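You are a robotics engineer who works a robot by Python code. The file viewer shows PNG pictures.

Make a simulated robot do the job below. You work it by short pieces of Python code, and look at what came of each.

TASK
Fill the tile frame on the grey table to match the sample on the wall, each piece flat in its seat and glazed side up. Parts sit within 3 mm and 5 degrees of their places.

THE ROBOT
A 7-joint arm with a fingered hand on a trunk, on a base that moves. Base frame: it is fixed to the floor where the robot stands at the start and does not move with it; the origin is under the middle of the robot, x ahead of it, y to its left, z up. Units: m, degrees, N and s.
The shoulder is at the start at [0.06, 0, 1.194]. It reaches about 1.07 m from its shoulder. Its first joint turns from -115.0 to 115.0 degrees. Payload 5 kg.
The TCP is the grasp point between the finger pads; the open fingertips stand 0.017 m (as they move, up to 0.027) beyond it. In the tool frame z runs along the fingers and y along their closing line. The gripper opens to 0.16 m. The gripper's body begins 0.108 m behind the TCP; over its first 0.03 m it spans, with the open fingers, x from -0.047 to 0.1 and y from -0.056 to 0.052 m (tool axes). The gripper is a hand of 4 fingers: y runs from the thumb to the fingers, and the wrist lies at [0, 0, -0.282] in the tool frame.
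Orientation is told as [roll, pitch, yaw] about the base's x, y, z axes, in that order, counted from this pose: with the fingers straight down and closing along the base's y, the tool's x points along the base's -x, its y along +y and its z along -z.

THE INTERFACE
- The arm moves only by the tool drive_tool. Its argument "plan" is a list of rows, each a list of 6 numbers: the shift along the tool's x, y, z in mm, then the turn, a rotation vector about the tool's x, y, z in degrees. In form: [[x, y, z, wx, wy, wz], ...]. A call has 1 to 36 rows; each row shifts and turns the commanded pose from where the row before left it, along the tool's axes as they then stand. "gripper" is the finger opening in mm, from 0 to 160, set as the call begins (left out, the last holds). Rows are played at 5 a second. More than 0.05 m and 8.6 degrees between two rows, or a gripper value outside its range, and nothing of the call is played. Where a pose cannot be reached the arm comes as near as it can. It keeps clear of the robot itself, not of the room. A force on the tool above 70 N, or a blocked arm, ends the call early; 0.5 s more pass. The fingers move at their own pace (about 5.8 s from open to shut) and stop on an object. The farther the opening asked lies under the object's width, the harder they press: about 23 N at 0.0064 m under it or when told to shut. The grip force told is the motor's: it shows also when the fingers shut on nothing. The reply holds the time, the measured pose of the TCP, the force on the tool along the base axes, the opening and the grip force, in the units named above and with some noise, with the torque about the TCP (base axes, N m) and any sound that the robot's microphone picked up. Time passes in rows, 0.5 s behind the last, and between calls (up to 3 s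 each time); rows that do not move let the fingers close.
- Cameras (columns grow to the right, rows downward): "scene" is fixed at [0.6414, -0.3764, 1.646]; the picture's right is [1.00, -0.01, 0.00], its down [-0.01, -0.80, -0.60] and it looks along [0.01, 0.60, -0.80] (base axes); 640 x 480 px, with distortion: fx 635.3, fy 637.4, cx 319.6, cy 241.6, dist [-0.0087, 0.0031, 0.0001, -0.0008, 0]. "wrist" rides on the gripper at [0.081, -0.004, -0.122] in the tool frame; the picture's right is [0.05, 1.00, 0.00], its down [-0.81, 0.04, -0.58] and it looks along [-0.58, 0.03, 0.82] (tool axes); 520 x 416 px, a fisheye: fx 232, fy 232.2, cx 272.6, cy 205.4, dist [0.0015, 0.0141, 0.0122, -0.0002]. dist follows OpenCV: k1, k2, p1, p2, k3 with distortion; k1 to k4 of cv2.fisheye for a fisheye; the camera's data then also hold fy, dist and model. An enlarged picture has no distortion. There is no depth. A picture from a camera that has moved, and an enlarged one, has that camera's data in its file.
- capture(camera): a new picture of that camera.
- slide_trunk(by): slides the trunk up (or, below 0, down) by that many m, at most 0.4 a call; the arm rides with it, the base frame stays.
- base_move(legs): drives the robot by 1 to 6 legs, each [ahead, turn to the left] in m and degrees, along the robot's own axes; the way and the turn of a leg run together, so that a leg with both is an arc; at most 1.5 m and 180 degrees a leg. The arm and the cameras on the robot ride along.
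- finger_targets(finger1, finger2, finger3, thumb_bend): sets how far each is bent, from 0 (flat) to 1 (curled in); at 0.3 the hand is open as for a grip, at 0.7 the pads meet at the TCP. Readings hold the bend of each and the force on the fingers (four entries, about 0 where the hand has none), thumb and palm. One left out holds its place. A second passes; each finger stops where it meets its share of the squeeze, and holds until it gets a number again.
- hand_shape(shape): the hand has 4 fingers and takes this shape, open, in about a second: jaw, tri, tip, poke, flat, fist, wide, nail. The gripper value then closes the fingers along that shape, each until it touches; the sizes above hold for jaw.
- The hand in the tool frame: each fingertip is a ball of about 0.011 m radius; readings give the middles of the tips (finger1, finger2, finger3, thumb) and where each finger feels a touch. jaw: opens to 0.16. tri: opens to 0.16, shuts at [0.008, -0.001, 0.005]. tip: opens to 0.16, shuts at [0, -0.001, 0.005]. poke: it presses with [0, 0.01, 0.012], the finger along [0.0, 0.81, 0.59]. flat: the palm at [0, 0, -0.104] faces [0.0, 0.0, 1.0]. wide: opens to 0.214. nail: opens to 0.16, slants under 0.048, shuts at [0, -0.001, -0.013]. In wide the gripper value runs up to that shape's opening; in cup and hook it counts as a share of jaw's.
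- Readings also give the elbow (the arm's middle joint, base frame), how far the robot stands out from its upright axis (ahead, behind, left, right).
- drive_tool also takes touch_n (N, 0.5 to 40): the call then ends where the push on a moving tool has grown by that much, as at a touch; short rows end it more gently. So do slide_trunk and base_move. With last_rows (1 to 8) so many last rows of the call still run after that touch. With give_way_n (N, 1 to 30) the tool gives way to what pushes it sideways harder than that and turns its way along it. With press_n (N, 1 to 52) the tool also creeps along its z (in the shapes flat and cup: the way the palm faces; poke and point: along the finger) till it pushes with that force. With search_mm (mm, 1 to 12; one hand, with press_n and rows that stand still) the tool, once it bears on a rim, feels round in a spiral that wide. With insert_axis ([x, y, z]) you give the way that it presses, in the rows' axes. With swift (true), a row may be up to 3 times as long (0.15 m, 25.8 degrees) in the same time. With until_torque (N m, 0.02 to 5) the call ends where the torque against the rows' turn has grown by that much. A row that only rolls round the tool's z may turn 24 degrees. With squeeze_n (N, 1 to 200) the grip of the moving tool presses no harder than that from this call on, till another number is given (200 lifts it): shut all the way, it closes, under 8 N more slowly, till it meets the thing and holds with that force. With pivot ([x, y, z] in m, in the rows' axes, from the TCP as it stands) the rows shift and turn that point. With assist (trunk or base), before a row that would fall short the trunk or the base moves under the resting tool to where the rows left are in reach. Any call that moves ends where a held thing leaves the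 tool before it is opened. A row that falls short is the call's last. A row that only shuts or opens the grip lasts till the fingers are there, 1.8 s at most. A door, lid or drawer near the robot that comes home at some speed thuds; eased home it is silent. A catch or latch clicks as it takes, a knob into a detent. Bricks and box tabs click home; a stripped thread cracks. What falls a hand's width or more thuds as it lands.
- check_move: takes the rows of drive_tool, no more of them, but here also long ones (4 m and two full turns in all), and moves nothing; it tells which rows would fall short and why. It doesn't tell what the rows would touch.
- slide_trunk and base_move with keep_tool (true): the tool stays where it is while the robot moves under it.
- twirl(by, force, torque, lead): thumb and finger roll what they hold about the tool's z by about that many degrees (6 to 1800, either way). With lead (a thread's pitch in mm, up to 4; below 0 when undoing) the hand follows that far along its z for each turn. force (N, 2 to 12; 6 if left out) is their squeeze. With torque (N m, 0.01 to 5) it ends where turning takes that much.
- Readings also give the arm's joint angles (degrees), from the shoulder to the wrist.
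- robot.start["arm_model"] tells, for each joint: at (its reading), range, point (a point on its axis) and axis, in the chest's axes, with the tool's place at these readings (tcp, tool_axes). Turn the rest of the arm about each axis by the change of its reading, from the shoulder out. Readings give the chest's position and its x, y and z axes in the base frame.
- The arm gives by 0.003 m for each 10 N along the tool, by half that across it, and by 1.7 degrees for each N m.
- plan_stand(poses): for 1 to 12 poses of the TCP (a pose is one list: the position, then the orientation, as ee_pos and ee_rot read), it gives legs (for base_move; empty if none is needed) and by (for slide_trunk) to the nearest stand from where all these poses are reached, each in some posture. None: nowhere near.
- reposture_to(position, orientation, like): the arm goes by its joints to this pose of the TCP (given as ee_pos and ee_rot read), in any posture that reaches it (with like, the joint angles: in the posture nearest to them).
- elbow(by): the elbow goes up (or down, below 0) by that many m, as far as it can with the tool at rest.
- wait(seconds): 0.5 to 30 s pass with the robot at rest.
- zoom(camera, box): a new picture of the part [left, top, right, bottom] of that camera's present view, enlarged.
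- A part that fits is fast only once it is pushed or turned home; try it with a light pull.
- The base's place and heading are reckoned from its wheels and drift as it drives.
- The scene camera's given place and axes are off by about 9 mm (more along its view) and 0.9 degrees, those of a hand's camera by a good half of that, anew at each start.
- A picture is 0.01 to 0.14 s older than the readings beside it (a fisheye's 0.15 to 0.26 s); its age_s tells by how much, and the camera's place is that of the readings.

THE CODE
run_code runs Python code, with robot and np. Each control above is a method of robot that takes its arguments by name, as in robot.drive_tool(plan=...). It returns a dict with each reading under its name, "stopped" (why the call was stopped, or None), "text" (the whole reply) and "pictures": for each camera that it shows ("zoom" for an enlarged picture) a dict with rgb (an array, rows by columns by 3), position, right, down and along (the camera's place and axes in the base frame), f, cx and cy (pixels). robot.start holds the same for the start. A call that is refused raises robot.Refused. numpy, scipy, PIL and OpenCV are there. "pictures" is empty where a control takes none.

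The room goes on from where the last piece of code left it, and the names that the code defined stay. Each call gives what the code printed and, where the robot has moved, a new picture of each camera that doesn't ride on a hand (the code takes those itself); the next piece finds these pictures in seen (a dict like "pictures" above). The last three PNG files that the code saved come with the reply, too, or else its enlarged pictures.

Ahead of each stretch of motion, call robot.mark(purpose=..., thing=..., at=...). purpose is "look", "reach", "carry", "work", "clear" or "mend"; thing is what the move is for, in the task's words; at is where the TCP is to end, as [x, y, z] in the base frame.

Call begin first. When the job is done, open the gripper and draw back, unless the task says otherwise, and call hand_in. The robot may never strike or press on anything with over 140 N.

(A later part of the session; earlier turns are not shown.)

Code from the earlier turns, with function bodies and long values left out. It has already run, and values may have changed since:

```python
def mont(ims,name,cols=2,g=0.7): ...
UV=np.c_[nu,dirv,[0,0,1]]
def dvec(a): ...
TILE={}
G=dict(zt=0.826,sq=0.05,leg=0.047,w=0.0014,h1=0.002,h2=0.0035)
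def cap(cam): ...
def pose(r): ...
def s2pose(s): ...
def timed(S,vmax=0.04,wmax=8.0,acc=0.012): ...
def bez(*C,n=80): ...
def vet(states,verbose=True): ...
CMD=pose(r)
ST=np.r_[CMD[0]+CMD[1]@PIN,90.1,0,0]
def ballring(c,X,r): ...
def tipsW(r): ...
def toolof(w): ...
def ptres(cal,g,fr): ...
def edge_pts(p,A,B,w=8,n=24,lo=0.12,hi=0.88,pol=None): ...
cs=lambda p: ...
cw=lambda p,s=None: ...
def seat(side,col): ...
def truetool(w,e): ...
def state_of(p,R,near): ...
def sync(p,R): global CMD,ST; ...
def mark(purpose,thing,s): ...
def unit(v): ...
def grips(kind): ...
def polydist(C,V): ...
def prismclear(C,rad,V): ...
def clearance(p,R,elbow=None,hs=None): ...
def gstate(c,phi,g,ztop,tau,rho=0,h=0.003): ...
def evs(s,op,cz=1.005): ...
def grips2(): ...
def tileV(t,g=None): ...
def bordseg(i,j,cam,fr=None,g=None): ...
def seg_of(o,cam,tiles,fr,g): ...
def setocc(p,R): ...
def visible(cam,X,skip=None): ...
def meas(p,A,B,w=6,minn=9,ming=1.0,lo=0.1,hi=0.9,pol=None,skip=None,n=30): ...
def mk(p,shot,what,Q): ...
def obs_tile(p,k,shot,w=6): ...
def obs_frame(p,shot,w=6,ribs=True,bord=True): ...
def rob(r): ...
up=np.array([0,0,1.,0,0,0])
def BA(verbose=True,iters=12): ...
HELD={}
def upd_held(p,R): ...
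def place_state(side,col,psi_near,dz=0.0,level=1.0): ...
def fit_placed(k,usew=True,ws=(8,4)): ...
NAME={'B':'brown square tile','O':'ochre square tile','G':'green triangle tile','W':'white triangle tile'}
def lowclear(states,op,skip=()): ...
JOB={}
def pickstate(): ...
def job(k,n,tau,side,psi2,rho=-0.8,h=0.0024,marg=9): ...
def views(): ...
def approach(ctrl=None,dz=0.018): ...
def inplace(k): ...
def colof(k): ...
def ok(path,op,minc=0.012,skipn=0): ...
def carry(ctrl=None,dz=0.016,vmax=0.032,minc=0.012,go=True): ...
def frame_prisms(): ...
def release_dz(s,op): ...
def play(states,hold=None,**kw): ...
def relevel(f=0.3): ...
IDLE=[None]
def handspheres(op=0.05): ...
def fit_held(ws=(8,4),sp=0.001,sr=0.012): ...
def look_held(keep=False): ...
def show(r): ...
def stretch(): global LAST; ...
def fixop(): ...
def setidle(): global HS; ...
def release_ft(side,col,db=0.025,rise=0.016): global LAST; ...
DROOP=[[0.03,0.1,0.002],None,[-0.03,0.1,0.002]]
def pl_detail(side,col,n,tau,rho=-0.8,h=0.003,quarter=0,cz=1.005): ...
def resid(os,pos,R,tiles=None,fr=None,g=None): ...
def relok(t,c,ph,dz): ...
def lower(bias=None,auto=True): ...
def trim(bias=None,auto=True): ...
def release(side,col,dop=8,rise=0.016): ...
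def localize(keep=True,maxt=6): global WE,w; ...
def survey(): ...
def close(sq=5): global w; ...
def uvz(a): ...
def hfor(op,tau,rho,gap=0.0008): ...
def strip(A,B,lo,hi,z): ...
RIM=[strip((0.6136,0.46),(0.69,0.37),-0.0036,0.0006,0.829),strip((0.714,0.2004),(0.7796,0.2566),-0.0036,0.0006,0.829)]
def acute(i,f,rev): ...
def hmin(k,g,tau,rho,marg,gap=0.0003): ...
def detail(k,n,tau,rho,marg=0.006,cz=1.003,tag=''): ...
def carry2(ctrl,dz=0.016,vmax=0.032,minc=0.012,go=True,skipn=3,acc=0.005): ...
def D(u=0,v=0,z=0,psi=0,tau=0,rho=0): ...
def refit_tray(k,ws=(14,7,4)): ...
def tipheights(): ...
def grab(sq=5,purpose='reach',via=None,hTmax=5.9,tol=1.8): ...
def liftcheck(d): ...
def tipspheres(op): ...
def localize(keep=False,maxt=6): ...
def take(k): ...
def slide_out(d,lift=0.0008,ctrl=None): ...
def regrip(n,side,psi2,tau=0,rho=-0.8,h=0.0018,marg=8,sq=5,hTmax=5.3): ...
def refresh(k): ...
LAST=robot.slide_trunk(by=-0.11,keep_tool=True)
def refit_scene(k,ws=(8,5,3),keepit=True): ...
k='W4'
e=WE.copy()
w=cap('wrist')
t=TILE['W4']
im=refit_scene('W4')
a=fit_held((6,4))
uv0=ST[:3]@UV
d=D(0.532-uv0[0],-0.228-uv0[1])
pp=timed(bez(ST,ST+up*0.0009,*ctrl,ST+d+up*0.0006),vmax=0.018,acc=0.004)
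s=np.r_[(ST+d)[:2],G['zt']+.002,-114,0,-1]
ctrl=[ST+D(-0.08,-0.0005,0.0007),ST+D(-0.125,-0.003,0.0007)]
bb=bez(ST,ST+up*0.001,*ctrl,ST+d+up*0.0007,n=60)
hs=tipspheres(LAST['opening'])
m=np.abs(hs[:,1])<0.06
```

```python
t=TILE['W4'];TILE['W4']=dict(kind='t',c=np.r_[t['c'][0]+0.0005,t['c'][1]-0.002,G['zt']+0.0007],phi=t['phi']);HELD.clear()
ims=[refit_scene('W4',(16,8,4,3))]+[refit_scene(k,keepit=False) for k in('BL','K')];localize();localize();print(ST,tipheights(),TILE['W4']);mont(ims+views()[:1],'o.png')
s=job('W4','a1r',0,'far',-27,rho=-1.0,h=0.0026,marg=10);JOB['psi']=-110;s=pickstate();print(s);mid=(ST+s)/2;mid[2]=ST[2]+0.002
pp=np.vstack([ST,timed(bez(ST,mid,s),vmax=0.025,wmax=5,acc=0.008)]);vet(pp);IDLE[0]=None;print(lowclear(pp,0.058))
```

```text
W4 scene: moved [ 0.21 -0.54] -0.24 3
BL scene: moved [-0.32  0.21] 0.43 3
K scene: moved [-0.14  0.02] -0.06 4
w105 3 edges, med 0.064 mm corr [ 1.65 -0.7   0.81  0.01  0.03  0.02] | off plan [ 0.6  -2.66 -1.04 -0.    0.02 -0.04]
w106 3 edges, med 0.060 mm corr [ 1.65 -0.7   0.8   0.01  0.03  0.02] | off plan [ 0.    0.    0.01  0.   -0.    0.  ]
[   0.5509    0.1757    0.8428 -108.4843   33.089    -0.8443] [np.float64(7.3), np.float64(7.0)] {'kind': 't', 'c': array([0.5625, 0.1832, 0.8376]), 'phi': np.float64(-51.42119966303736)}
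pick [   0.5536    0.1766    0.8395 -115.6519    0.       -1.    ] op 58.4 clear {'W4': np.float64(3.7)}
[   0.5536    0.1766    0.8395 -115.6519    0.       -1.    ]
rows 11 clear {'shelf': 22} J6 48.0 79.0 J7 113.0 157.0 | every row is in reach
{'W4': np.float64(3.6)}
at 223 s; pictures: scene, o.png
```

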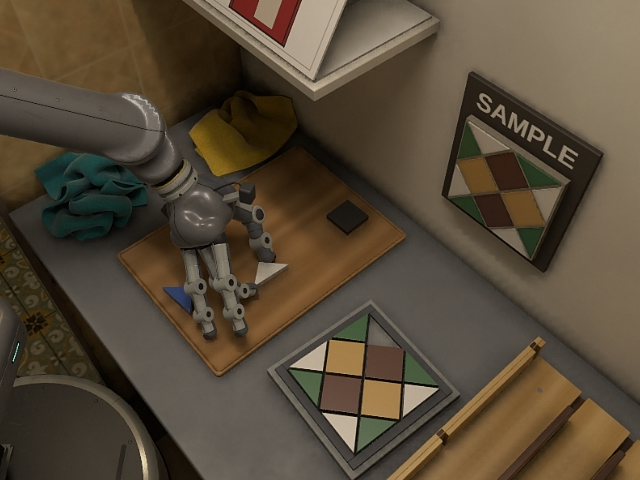

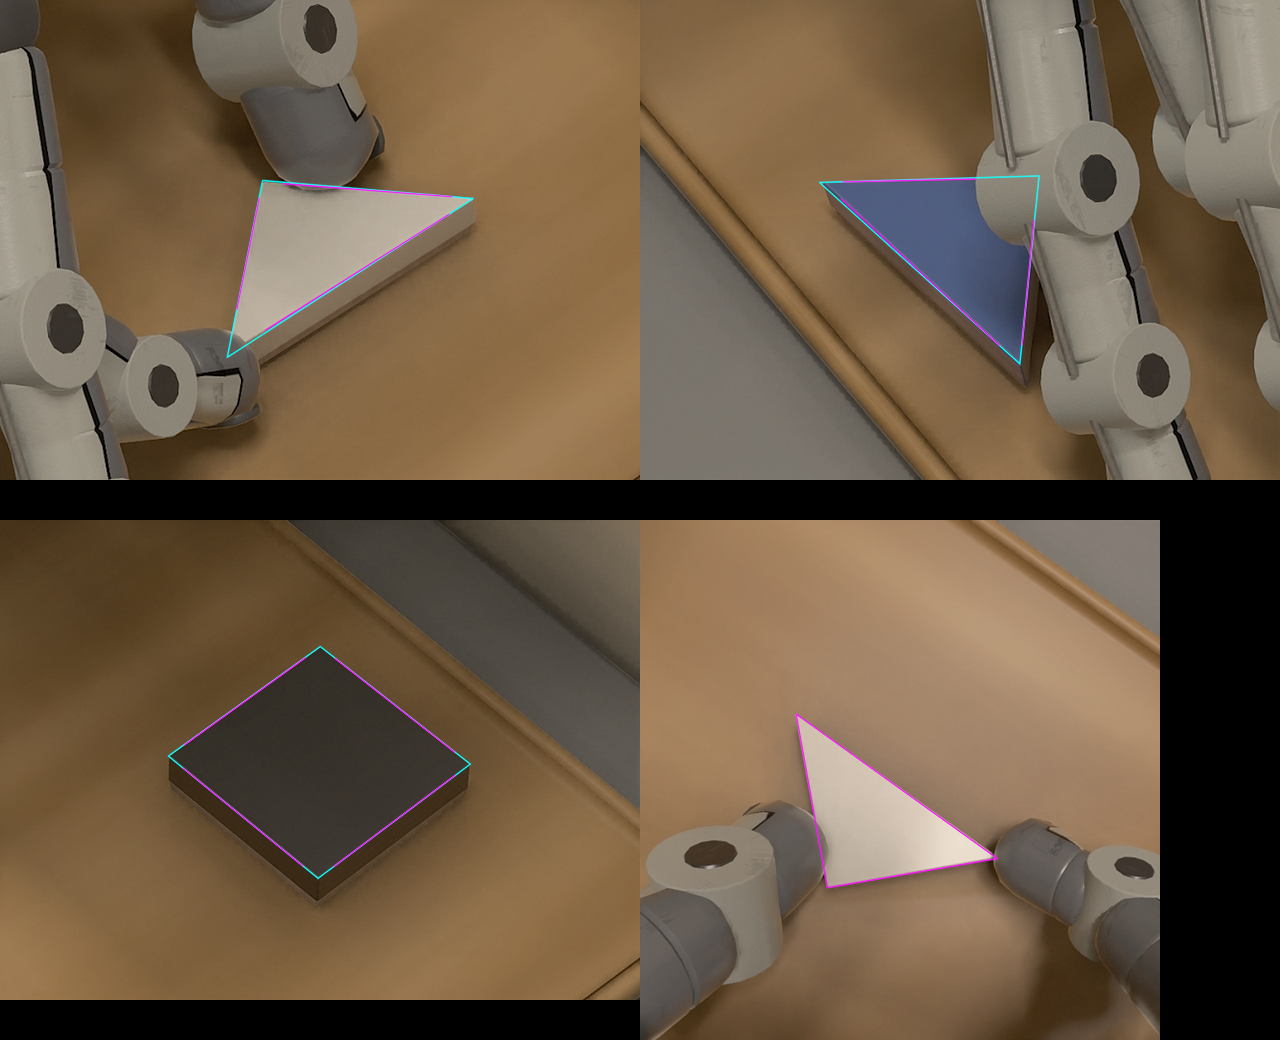

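```python
r=regrip('a1r','far',-27,rho=-1.0,h=0.0026,marg=10);print(r,ST,tipheights(),LAST['finger forces'],LAST['opening'])
```

```text
pick [   0.5536    0.1766    0.8395 -115.6519    0.       -1.    ] op 58.4 clear {'W4': np.float64(3.7)}
rows 11 clear {'shelf': 22} J6 48.0 79.0 J7 113.0 157.0 | every row is in reach
t 226.3 stop None pos [0.5525, 0.1747, 0.8464] rot [1.2, -0.1, 153.9] F [0.0, -0.3, 0.1] open 0.0576 ff 0.1 [0.0, 0.1, 0.0, 0.0, 0.2, 0.0]
  tips [-0.0001, 0.0403, 0.0064] [-0.0001, -0.042, 0.0046] q [-60.2, 24.6, -51.8, 97.0, -3.8, 81.8, 96.2] elbow [0.1765, 0.143, 1.235] chest 0.8951
   ['mean force: [-0.47, -0.05, 0.7]', "joints allow a turn about the tool's z of: [160.0, -290.0]"]
  bend [0.01, 0.55, 0.02, 0.56]
  err mm [-1.1 -1.4  0.4] deg [-0.14  0.18 -0.45]
w107 3 edges, med 0.058 mm corr [ 0.57 -0.53  0.29  0.01  0.01 -0.02] | off plan [ 2.23 -1.63 -0.1  -0.17 -0.13 -0.07]
W4 moved [ 1.12 -0.91] 0.44 [2, 3]
w108 6 edges, med 0.116 mm corr [ 0.33 -0.36  0.35  0.02  0.04 -0.08] | off plan [-0.07  0.23  0.03  0.06  0.01  0.01]
  at grasp, off [ 1.  -0.4 -0.1] [-0.5 -0.1 -0.1] hF,hT [np.float64(3.4), np.float64(3.7)]
t 227.6 stop None pos [0.5525, 0.1746, 0.8461] rot [1.2, -0.1, 153.9] F [0.0, 0.3, -0.5] open 0.046 ff 5.3 [0.1, 5.1, 0.1, 0.0, 4.6, 0.0]
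  tips [0.0, 0.0323, 0.0059] [0.0001, -0.0366, 0.0043] q [-60.2, 24.7, -51.8, 97.0, -3.8, 81.8, 96.3] elbow [0.1765, 0.143, 1.235] chest 0.8951
   ['mean force: [0.13, 0.28, 0.31]', 'touch: [-, [-0.0003, 0.0235, 0.0081], -, [0.0034, -0.027, 0.0076]]', "joints allow a turn about the tool's z of: [160.0, -290.0]"]
  bend [0.1, 0.59, 0.11, 0.58]
  err mm [-3.3 -0.1  0.1] deg [-0.13  0.04 -0.34]
held W4 edges 3 1 res 0.09 moved in hand mm [-0.11 -0.48 -0.21] deg [-0.02 -0.09  0.67] | c [0.5637 0.1828 0.8371] phi -51.7 tilt 0.1
True [   0.5558    0.175     0.8393 -115.7874   -0.1131   -1.0878] [np.float64(3.5), np.float64(3.8)] [0.1, 5.1, 0.1, 0.0, 4.6, 0.0] 0.0461
at 228 s; pictures: scene, o1.png
```

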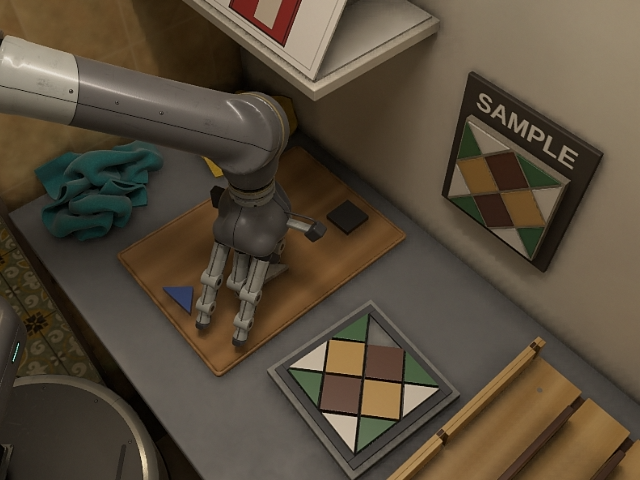

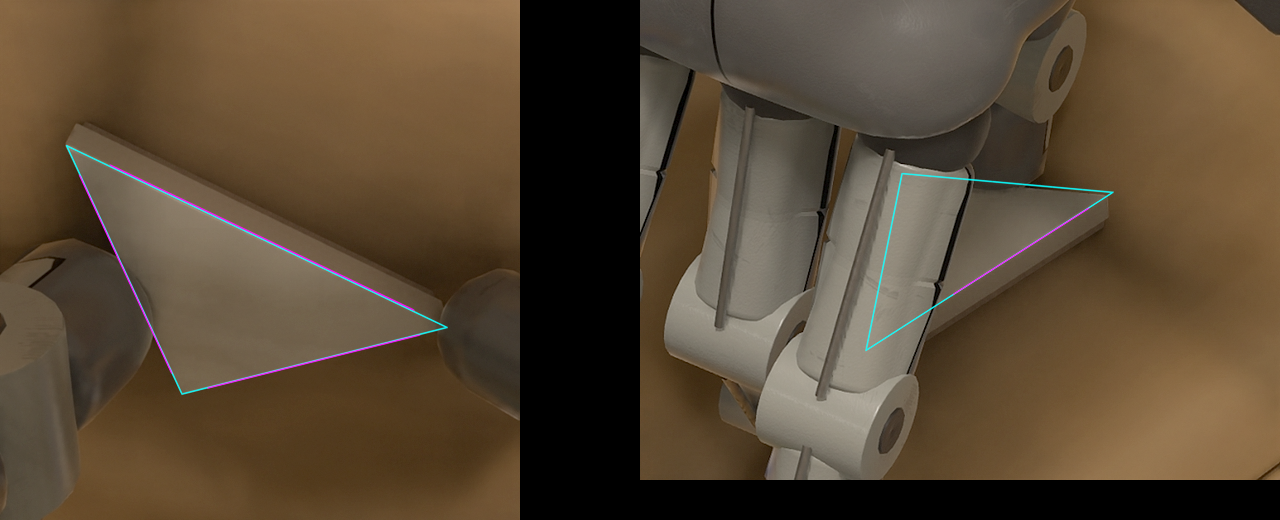

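```python
IDLE[0]=DROOP;HS=handspheres(LAST['opening'])
r=carry2(lambda hov:[ST+D(z=.04),ST+D(-.02,-.03,.05),hov+D(-.06,0.02,.025),hov+D(z=.02)],dz=0.022,acc=0.006,minc=0.016);print(r,LAST['opening'],LAST['finger forces'])
```

```text
hover [  0.7356   0.0594   0.8711 -27.3682  -0.0338  -1.0652]
[[  -0.    -0.1    2.8 -115.8   -0.1   -1.1]
 [  -0.6   -1.3   11.1 -115.6   -0.1   -1.1]
 [  -2.4   -8.1   23.1 -113.8   -0.1   -1.1]
 [  -4.   -21.7   32.3 -108.9   -0.1   -1.1]
 [  -4.2  -37.2   38.1 -102.6   -0.1   -1.1]
 [  -3.2  -54.5   42.3  -95.1   -0.1   -1.1]]
rows 18 clear {'shelf': 10, 'rack': 27} J6 79.0 100.0 J7 1.0 112.0 | every row is in reach
  tiles {}
NOT PLAYED
False 0.0461 [0.1, 5.1, 0.1, 0.0, 4.6, 0.0]
at 228 s; pictures: scene
```

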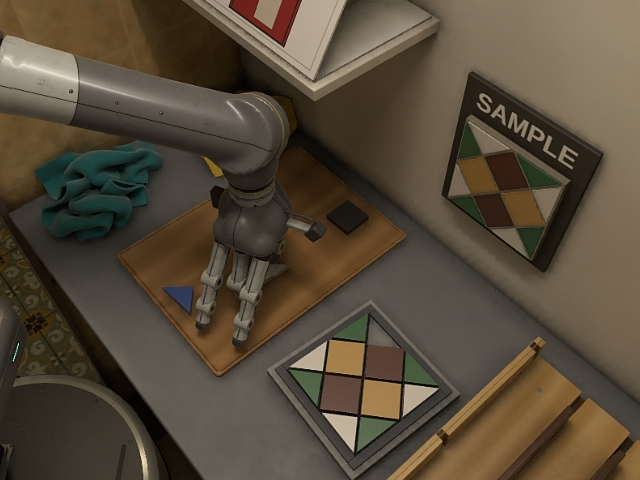

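```python
r=carry2(lambda hov:[ST+D(-0.015,0,.035),ST+D(-.04,-.04,.05),hov+D(-.07,0.015,.025),hov+D(z=.02)],dz=0.022,acc=0.006,minc=0.016);print(r,LAST['opening'],LAST['finger forces'])
```

```text
hover [  0.7356   0.0594   0.8711 -27.3682  -0.0338  -1.0652]
[[  -1.1   -0.1    2.6 -115.8   -0.1   -1.1]
 [  -4.8   -1.7   10.  -115.6   -0.1   -1.1]
 [ -10.6   -8.9   20.6 -113.9   -0.1   -1.1]
 [ -15.3  -23.5   29.9 -109.2   -0.1   -1.1]
 [ -17.   -40.2   36.1 -102.8   -0.1   -1.1]
 [ -16.5  -58.2   40.6  -95.3   -0.1   -1.1]]
rows 18 clear {'shelf': 20, 'rack': 27} J6 79.0 100.0 J7 1.0 112.0 | every row is in reach
  tiles {}
t 231.8 stop None pos [0.7341, 0.0608, 0.8768] rot [1.1, -0.2, -117.5] F [-0.2, -0.6, -0.1] open 0.0456 ff 5.1 [0.1, 5.0, 0.0, 0.0, 4.4, 0.1]
  tips [0.0, 0.0323, 0.0059] [0.0001, -0.0366, 0.0043] q [-19.5, 41.8, -27.9, 57.8, -13.2, 100.2, -7.2] elbow [0.3362, 0.078, 1.1629] chest 0.8951
   ['mean force: [0.14, -0.19, -0.49]', 'touch: [-, [-0.0002, 0.0244, 0.008], -, [0.0034, -0.0271, 0.0061]]', "joints allow a turn about the tool's z of: [240.0, -180.0]"]
  bend [0.23, 0.59, 0.22, 0.58]
  err mm [-1.9  1.4 -0.8] deg [-0.16  0.05 -0.13]
w109 63 edges, med 0.078 mm corr [ 1.15 -1.34  0.67 -0.05  0.03 -0.04] | off plan [-1.65  0.18 -1.3  -0.05 -0.23 -0.07]
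held W4 edges 3 2 res 0.09 moved in hand mm [ 0.37  0.18 -0.35] deg [-0.04 -0.1  -0.23] | c [0.7268 0.068  0.868 ] phi 36.9 tilt 0.3
seat (array([0.7281, 0.0676, 0.8355]), np.float64(36.76715640850847))
True 0.0461 [0.1, 5.0, 0.0, 0.0, 4.4, 0.1]
at 232 s; pictures: scene, o.png
```

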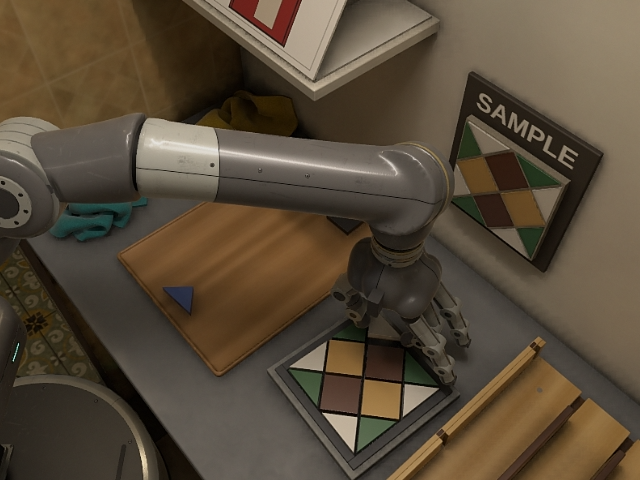

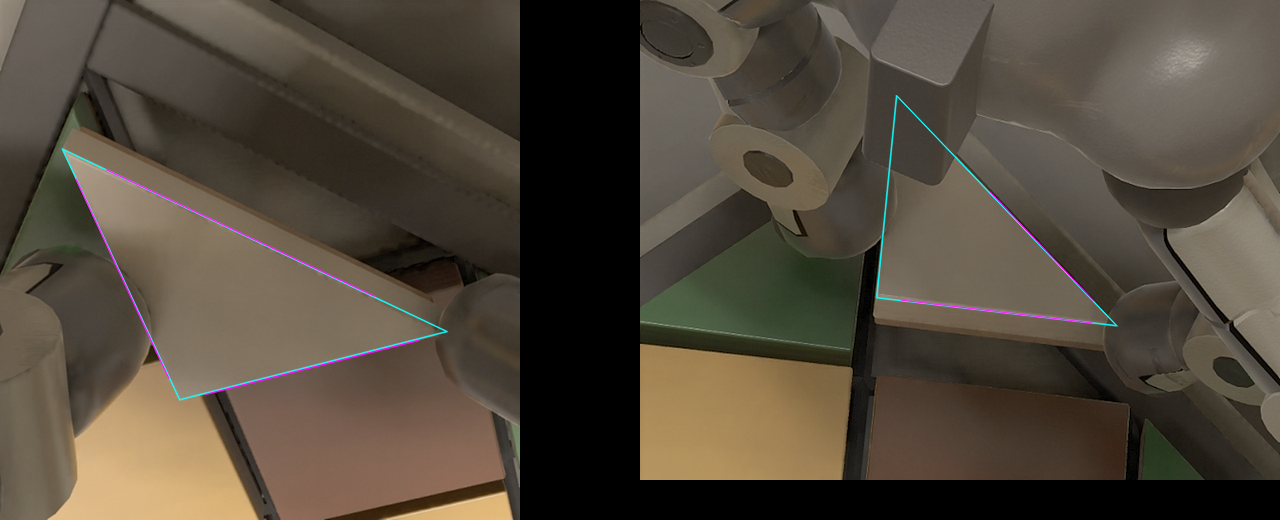

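```python
lower()
```

```text
release dz 11.8 mm
t 233.2 stop None pos [0.7342, 0.0609, 0.8682] rot [0.9, 0.3, -117.6] F [0.2, 1.0, -0.9] open 0.0456 ff 4.9 [0.0, 4.8, 0.0, 0.0, 4.4, 0.1]
  tips [0.0, 0.0323, 0.0059] [0.0001, -0.0366, 0.0043] q [-19.3, 42.1, -27.5, 58.5, -12.2, 98.8, -6.8] elbow [0.3323, 0.0757, 1.1582] chest 0.8951
   ['mean force: [-0.11, 0.35, -0.22]', 'touch: [-, [0.0007, 0.024, 0.0081], -, [0.0032, -0.0271, 0.0071]]', "joints allow a turn about the tool's z of: [240.0, -180.0]"]
  bend [0.23, 0.59, 0.22, 0.58]
  err mm [-1.   2.1  1.2] deg [ 0.26  0.   -0.  ]
w110 64 edges, med 0.072 mm corr [ 0.33 -0.29  1.11 -0.07 -0.    0.06] | off plan [0.64 1.4  0.57 0.14 0.13 0.08]
held W4 edges 3 2 res 0.08 moved in hand mm [-0.09  0.03 -0.07] deg [-0.   -0.09  0.07] | c [0.7282 0.0685 0.8594] phi 36.8 tilt 0.1
  from seat centre [0.12 0.93 0.66] turn 0.07 toward edges [ 0.7   0.04 -0.91]
NOT RELEASED
at 233 s; pictures: scene, o.png
```

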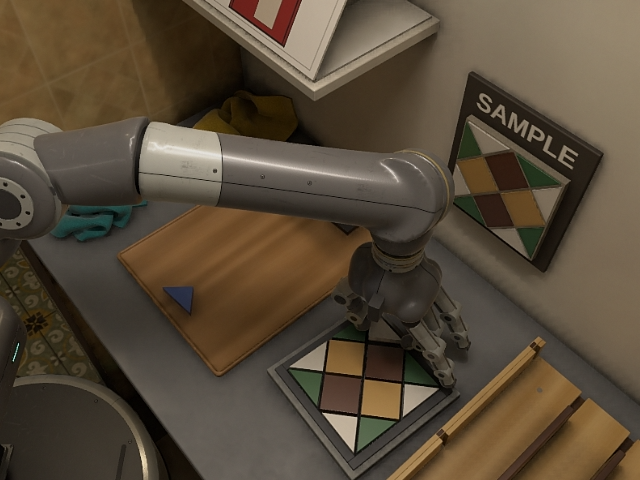

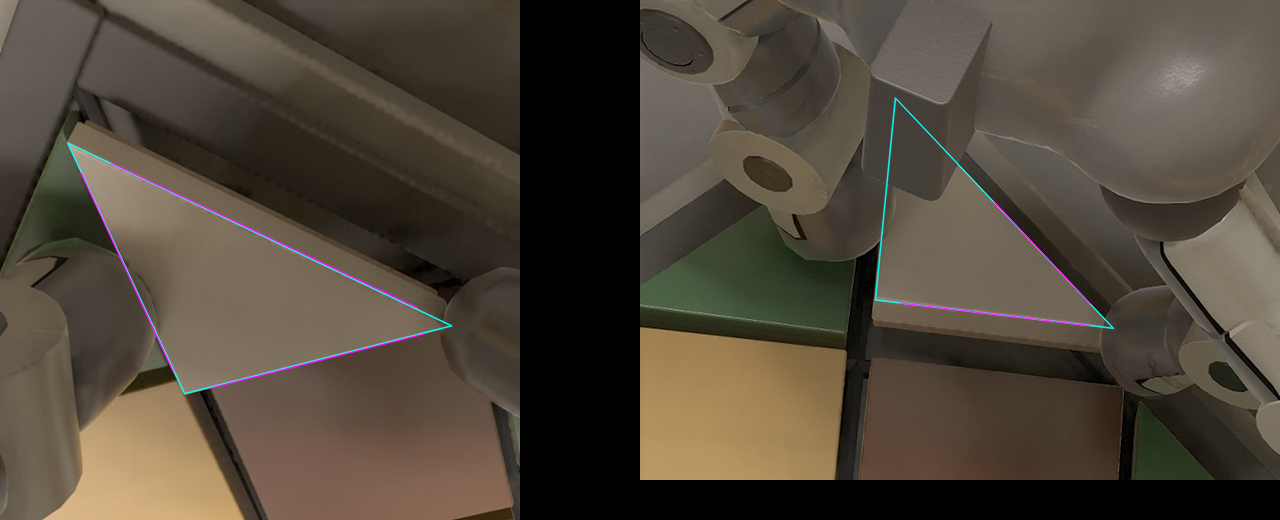

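```python
trim()
```

```text
t 234.2 stop None pos [0.734, 0.0601, 0.8674] rot [0.9, 0.3, -117.6] F [-0.2, 0.4, -0.7] open 0.0456 ff 5.1 [0.0, 4.9, 0.0, 0.0, 4.4, 0.0]
  tips [0.0, 0.0323, 0.0059] [0.0001, -0.0366, 0.0043] q [-19.2, 41.9, -27.5, 58.8, -12.1, 98.6, -6.9] elbow [0.334, 0.0746, 1.16] chest 0.8951
   ['mean force: [0.1, 0.27, -0.16]', 'touch: [-, [0.0, 0.0242, 0.0082], -, [0.003, -0.027, 0.0068]]', "joints allow a turn about the tool's z of: [240.0, -180.0]"]
  bend [0.23, 0.59, 0.22, 0.58]
  err mm [-1.2  1.2  0.2] deg [ 0.11 -0.01 -0.07]
w111 57 edges, med 0.066 mm corr [ 0.87  0.81  1.68 -0.07  0.02  0.01] | off plan [ 0.04 -0.51 -0.15  0.06 -0.01  0.05]
held W4 edges 3 2 res 0.08 moved in hand mm [ 0.1   0.01 -0.08] deg [-0.02 -0.08 -0.08] | c [0.7277 0.0668 0.8589] phi 36.9 tilt 0.1
  from seat centre [-0.39 -0.79  0.23] turn 0.13 toward edges [-0.71  0.32  0.89]
t 236.4 stop None pos [0.7334, 0.0575, 0.8842] rot [0.9, 0.3, -117.6] F [-0.2, -0.3, -0.7] open 0.0539 ff 0.1 [0.1, 0.0, 0.1, 0.0, 0.0, 0.1]
  tips [0.0002, 0.0378, 0.0069] [-0.0001, -0.0386, 0.004] q [-18.8, 41.8, -27.6, 56.8, -13.5, 101.5, -8.0] elbow [0.3341, 0.075, 1.1638] chest 0.8951
   ['mean force: [-0.04, -0.42, 0.11]', "joints allow a turn about the tool's z of: [240.0, -180.0]"]
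  bend [0.01, 0.56, 0.02, 0.57]
  err mm [-1.9 -0.9  1.2] deg [ 0.1  -0.06 -0.13]
w112 64 edges, med 0.094 mm corr [ 0.12 -1.09  0.7  -0.08  0.02  0.03] | off plan [-0.04 -0.88 -0.69  0.03 -0.   -0.01]
seated W4 ('far', 'W') edges [3, 3] off mm [ 0.47  0.07 -0.26] turn 0.1 tilt 0.1
at 236 s; pictures: scene, o.png
```

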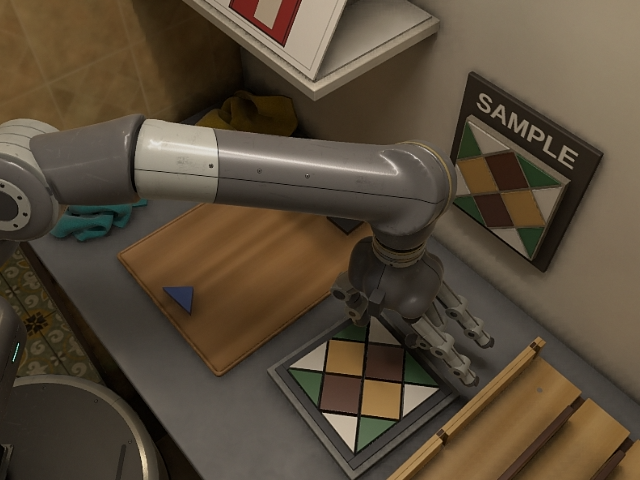

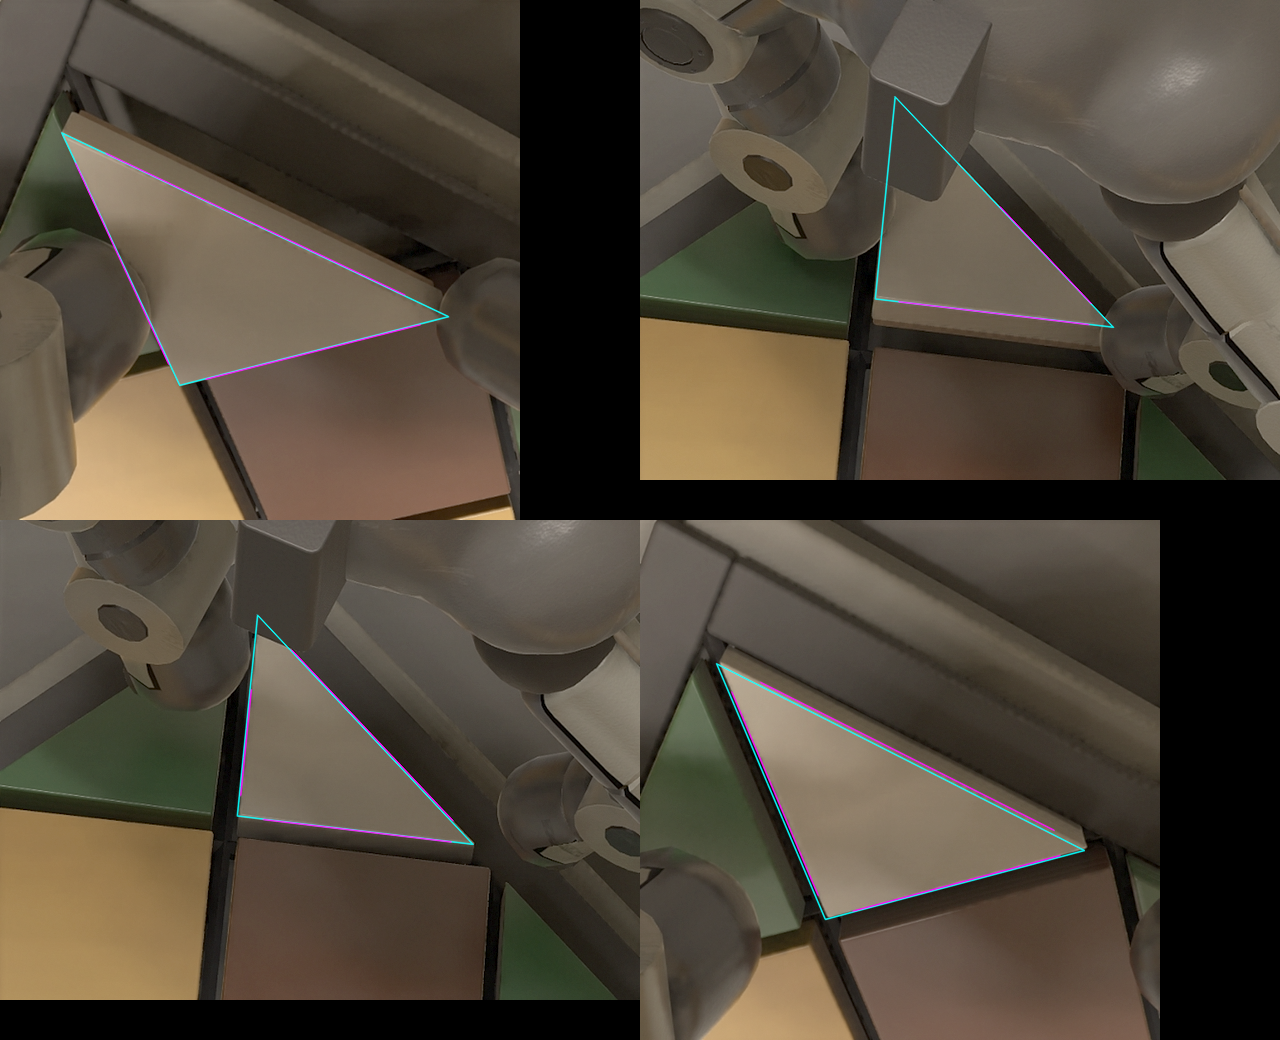

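```python
setidle();end=np.r_[0.48,0.09,0.99,ST[3],0,0]
path=timed(bez(ST,ST+D(-0.01,0,0.05),ST+D(-0.11,0.04,0.10),end),vmax=0.035,acc=0.01)
if ok(path,0.12,0.015):
    mark('clear','the filled tile frame',end);play(path,gripper=120,hold=2);setidle()
    z=survey()
    for k in('BL','K'): refit_scene(k,keepit=False)
    zs=robot.zoom(camera='scene',box=[400,60,640,280])['pictures']['zoom']
    mont([z['rgb'],zs['rgb'],robot.start['pictures']['scene']['rgb'],cap('scene')['rgb']],'o.png')
```

```text
rows 13 clear {'shelf': 61, 'rack': 21} J6 100.0 103.0 J7 -1.0 8.0 | every row is in reach
  tiles {}
t 239.5 stop None pos [0.4802, 0.0899, 0.9976] rot [0.2, 0.1, -117.7] F [-0.8, 0.5, -0.2] open 0.1196 ff 0.0 [0.0, 0.1, 0.0, 0.0, 0.0, 0.1]
  tips [0.0002, 0.0702, 0.007] [0.001, -0.0724, 0.0042] q [-39.4, -0.9, -26.9, 97.1, -31.5, 100.6, 9.2] elbow [0.0951, 0.0021, 1.2835] chest 0.8953
   ['mean force: [0.12, -0.29, 0.18]', "joints allow a turn about the tool's z of: [160.0, -180.0]"]
  bend [0.01, 0.4, 0.02, 0.4]
  err mm [-0.3 -0.   1.1] deg [-0.   -0.22 -0.26]
frame 12 edges, max 0.07 mm
seated B1 ('near', 'B') edges [4] off mm [-0.26  0.08 -0.36] turn -0.3 tilt 0.5
seated W1 ('right', 'W') edges [3] off mm [ 0.78  0.19 -0.01] turn -0.0 tilt 0.1
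seated G1 ('far', 'G') edges [3] off mm [-0.14  0.03 -0.17] turn -0.1 tilt 0.7
seated G2 ('right', 'G') edges [3] off mm [ 0.37  0.36 -0.2 ] turn -0.3 tilt 0.7
seated W2 ('left', 'W') edges [3] off mm [ 0.43  0.11 -0.04] turn 0.2 tilt 0.1
seated G3 ('near', 'G') edges [3] off mm [ 0.02  0.37 -0.19] turn -0.8 tilt 0.8
seated B2 ('far', 'B') edges [4] off mm [ 0.78 -0.59 -0.12] turn -0.0 tilt 0.3
seated W3 ('near', 'W') edges [3] off mm [ 0.08 -0.92  0.04] turn -0.1 tilt 0.1
seated O2 ('left', 'O') edges [4] off mm [-0.07 -0.09  0.08] turn 0.6 tilt 0.1
seated O1 ('right', 'O') edges [4] off mm [ 0.2  -0.35  0.11] turn -0.0 tilt 0.0
seated G4 ('left', 'G') edges [3] off mm [-0.42 -0.18 -0.13] turn -0.9 tilt 0.5
seated W4 ('far', 'W') edges [3] off mm [ 0.44 -0.01 -0.02] turn 0.1 tilt 0.0
BL scene: moved [-0.03  0.06] -0.01 3
K scene: moved [0. 0.] 0.0 0
at 240 s; pictures: scene, o.png
```

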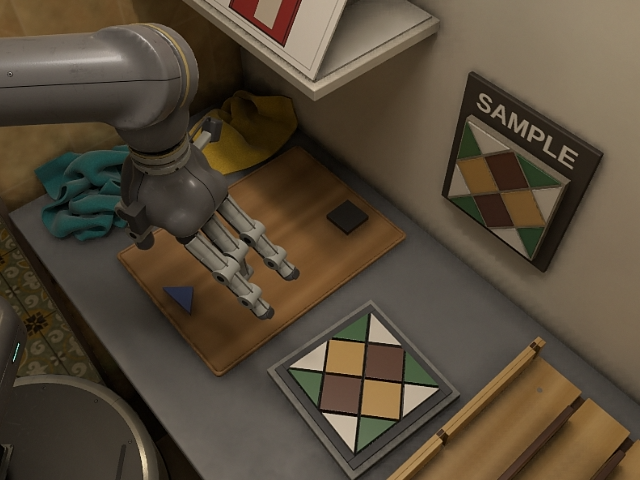

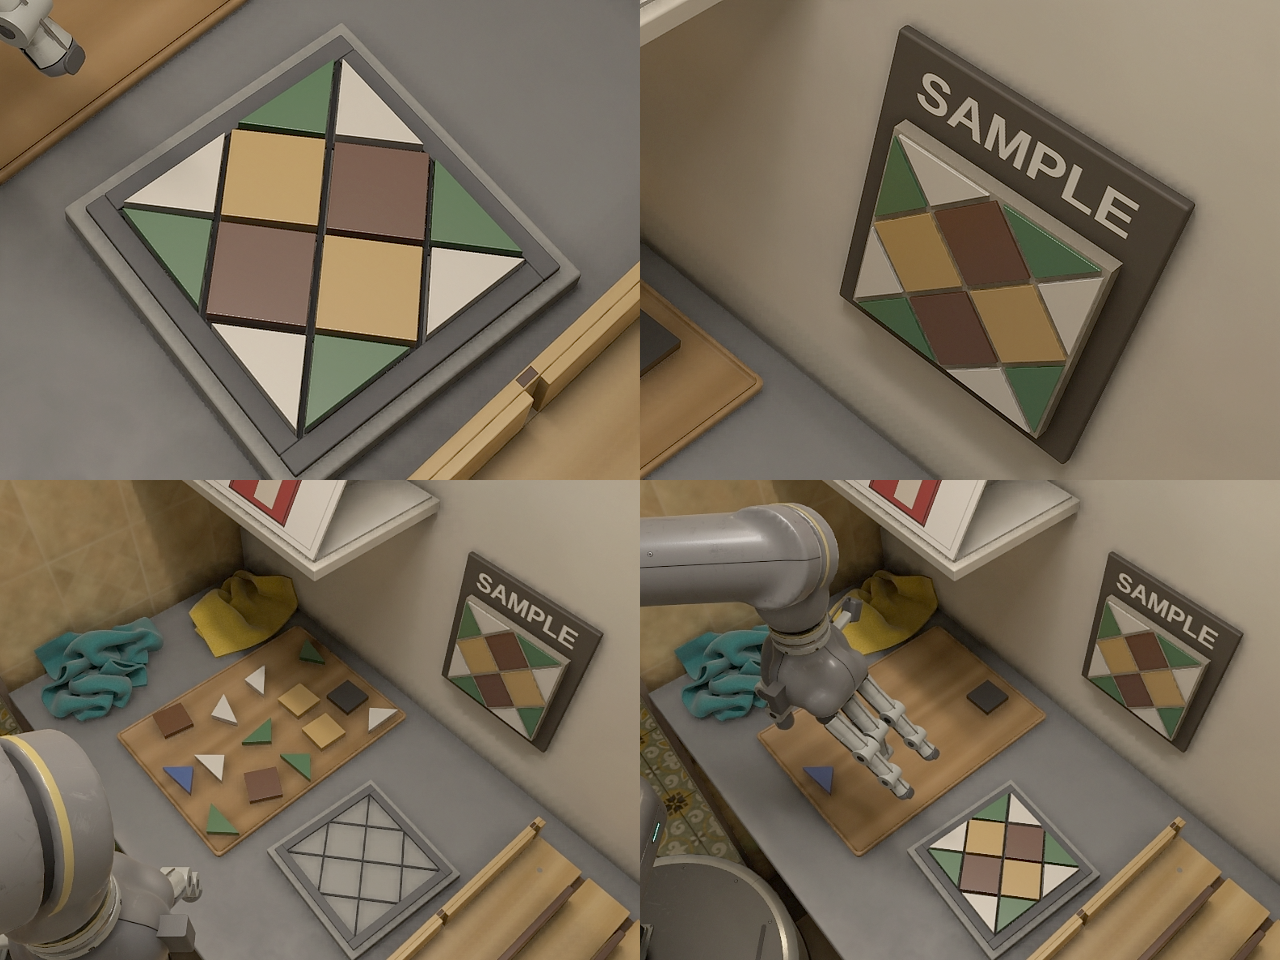

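Request:
hand_in()

```text
Handed in.
```

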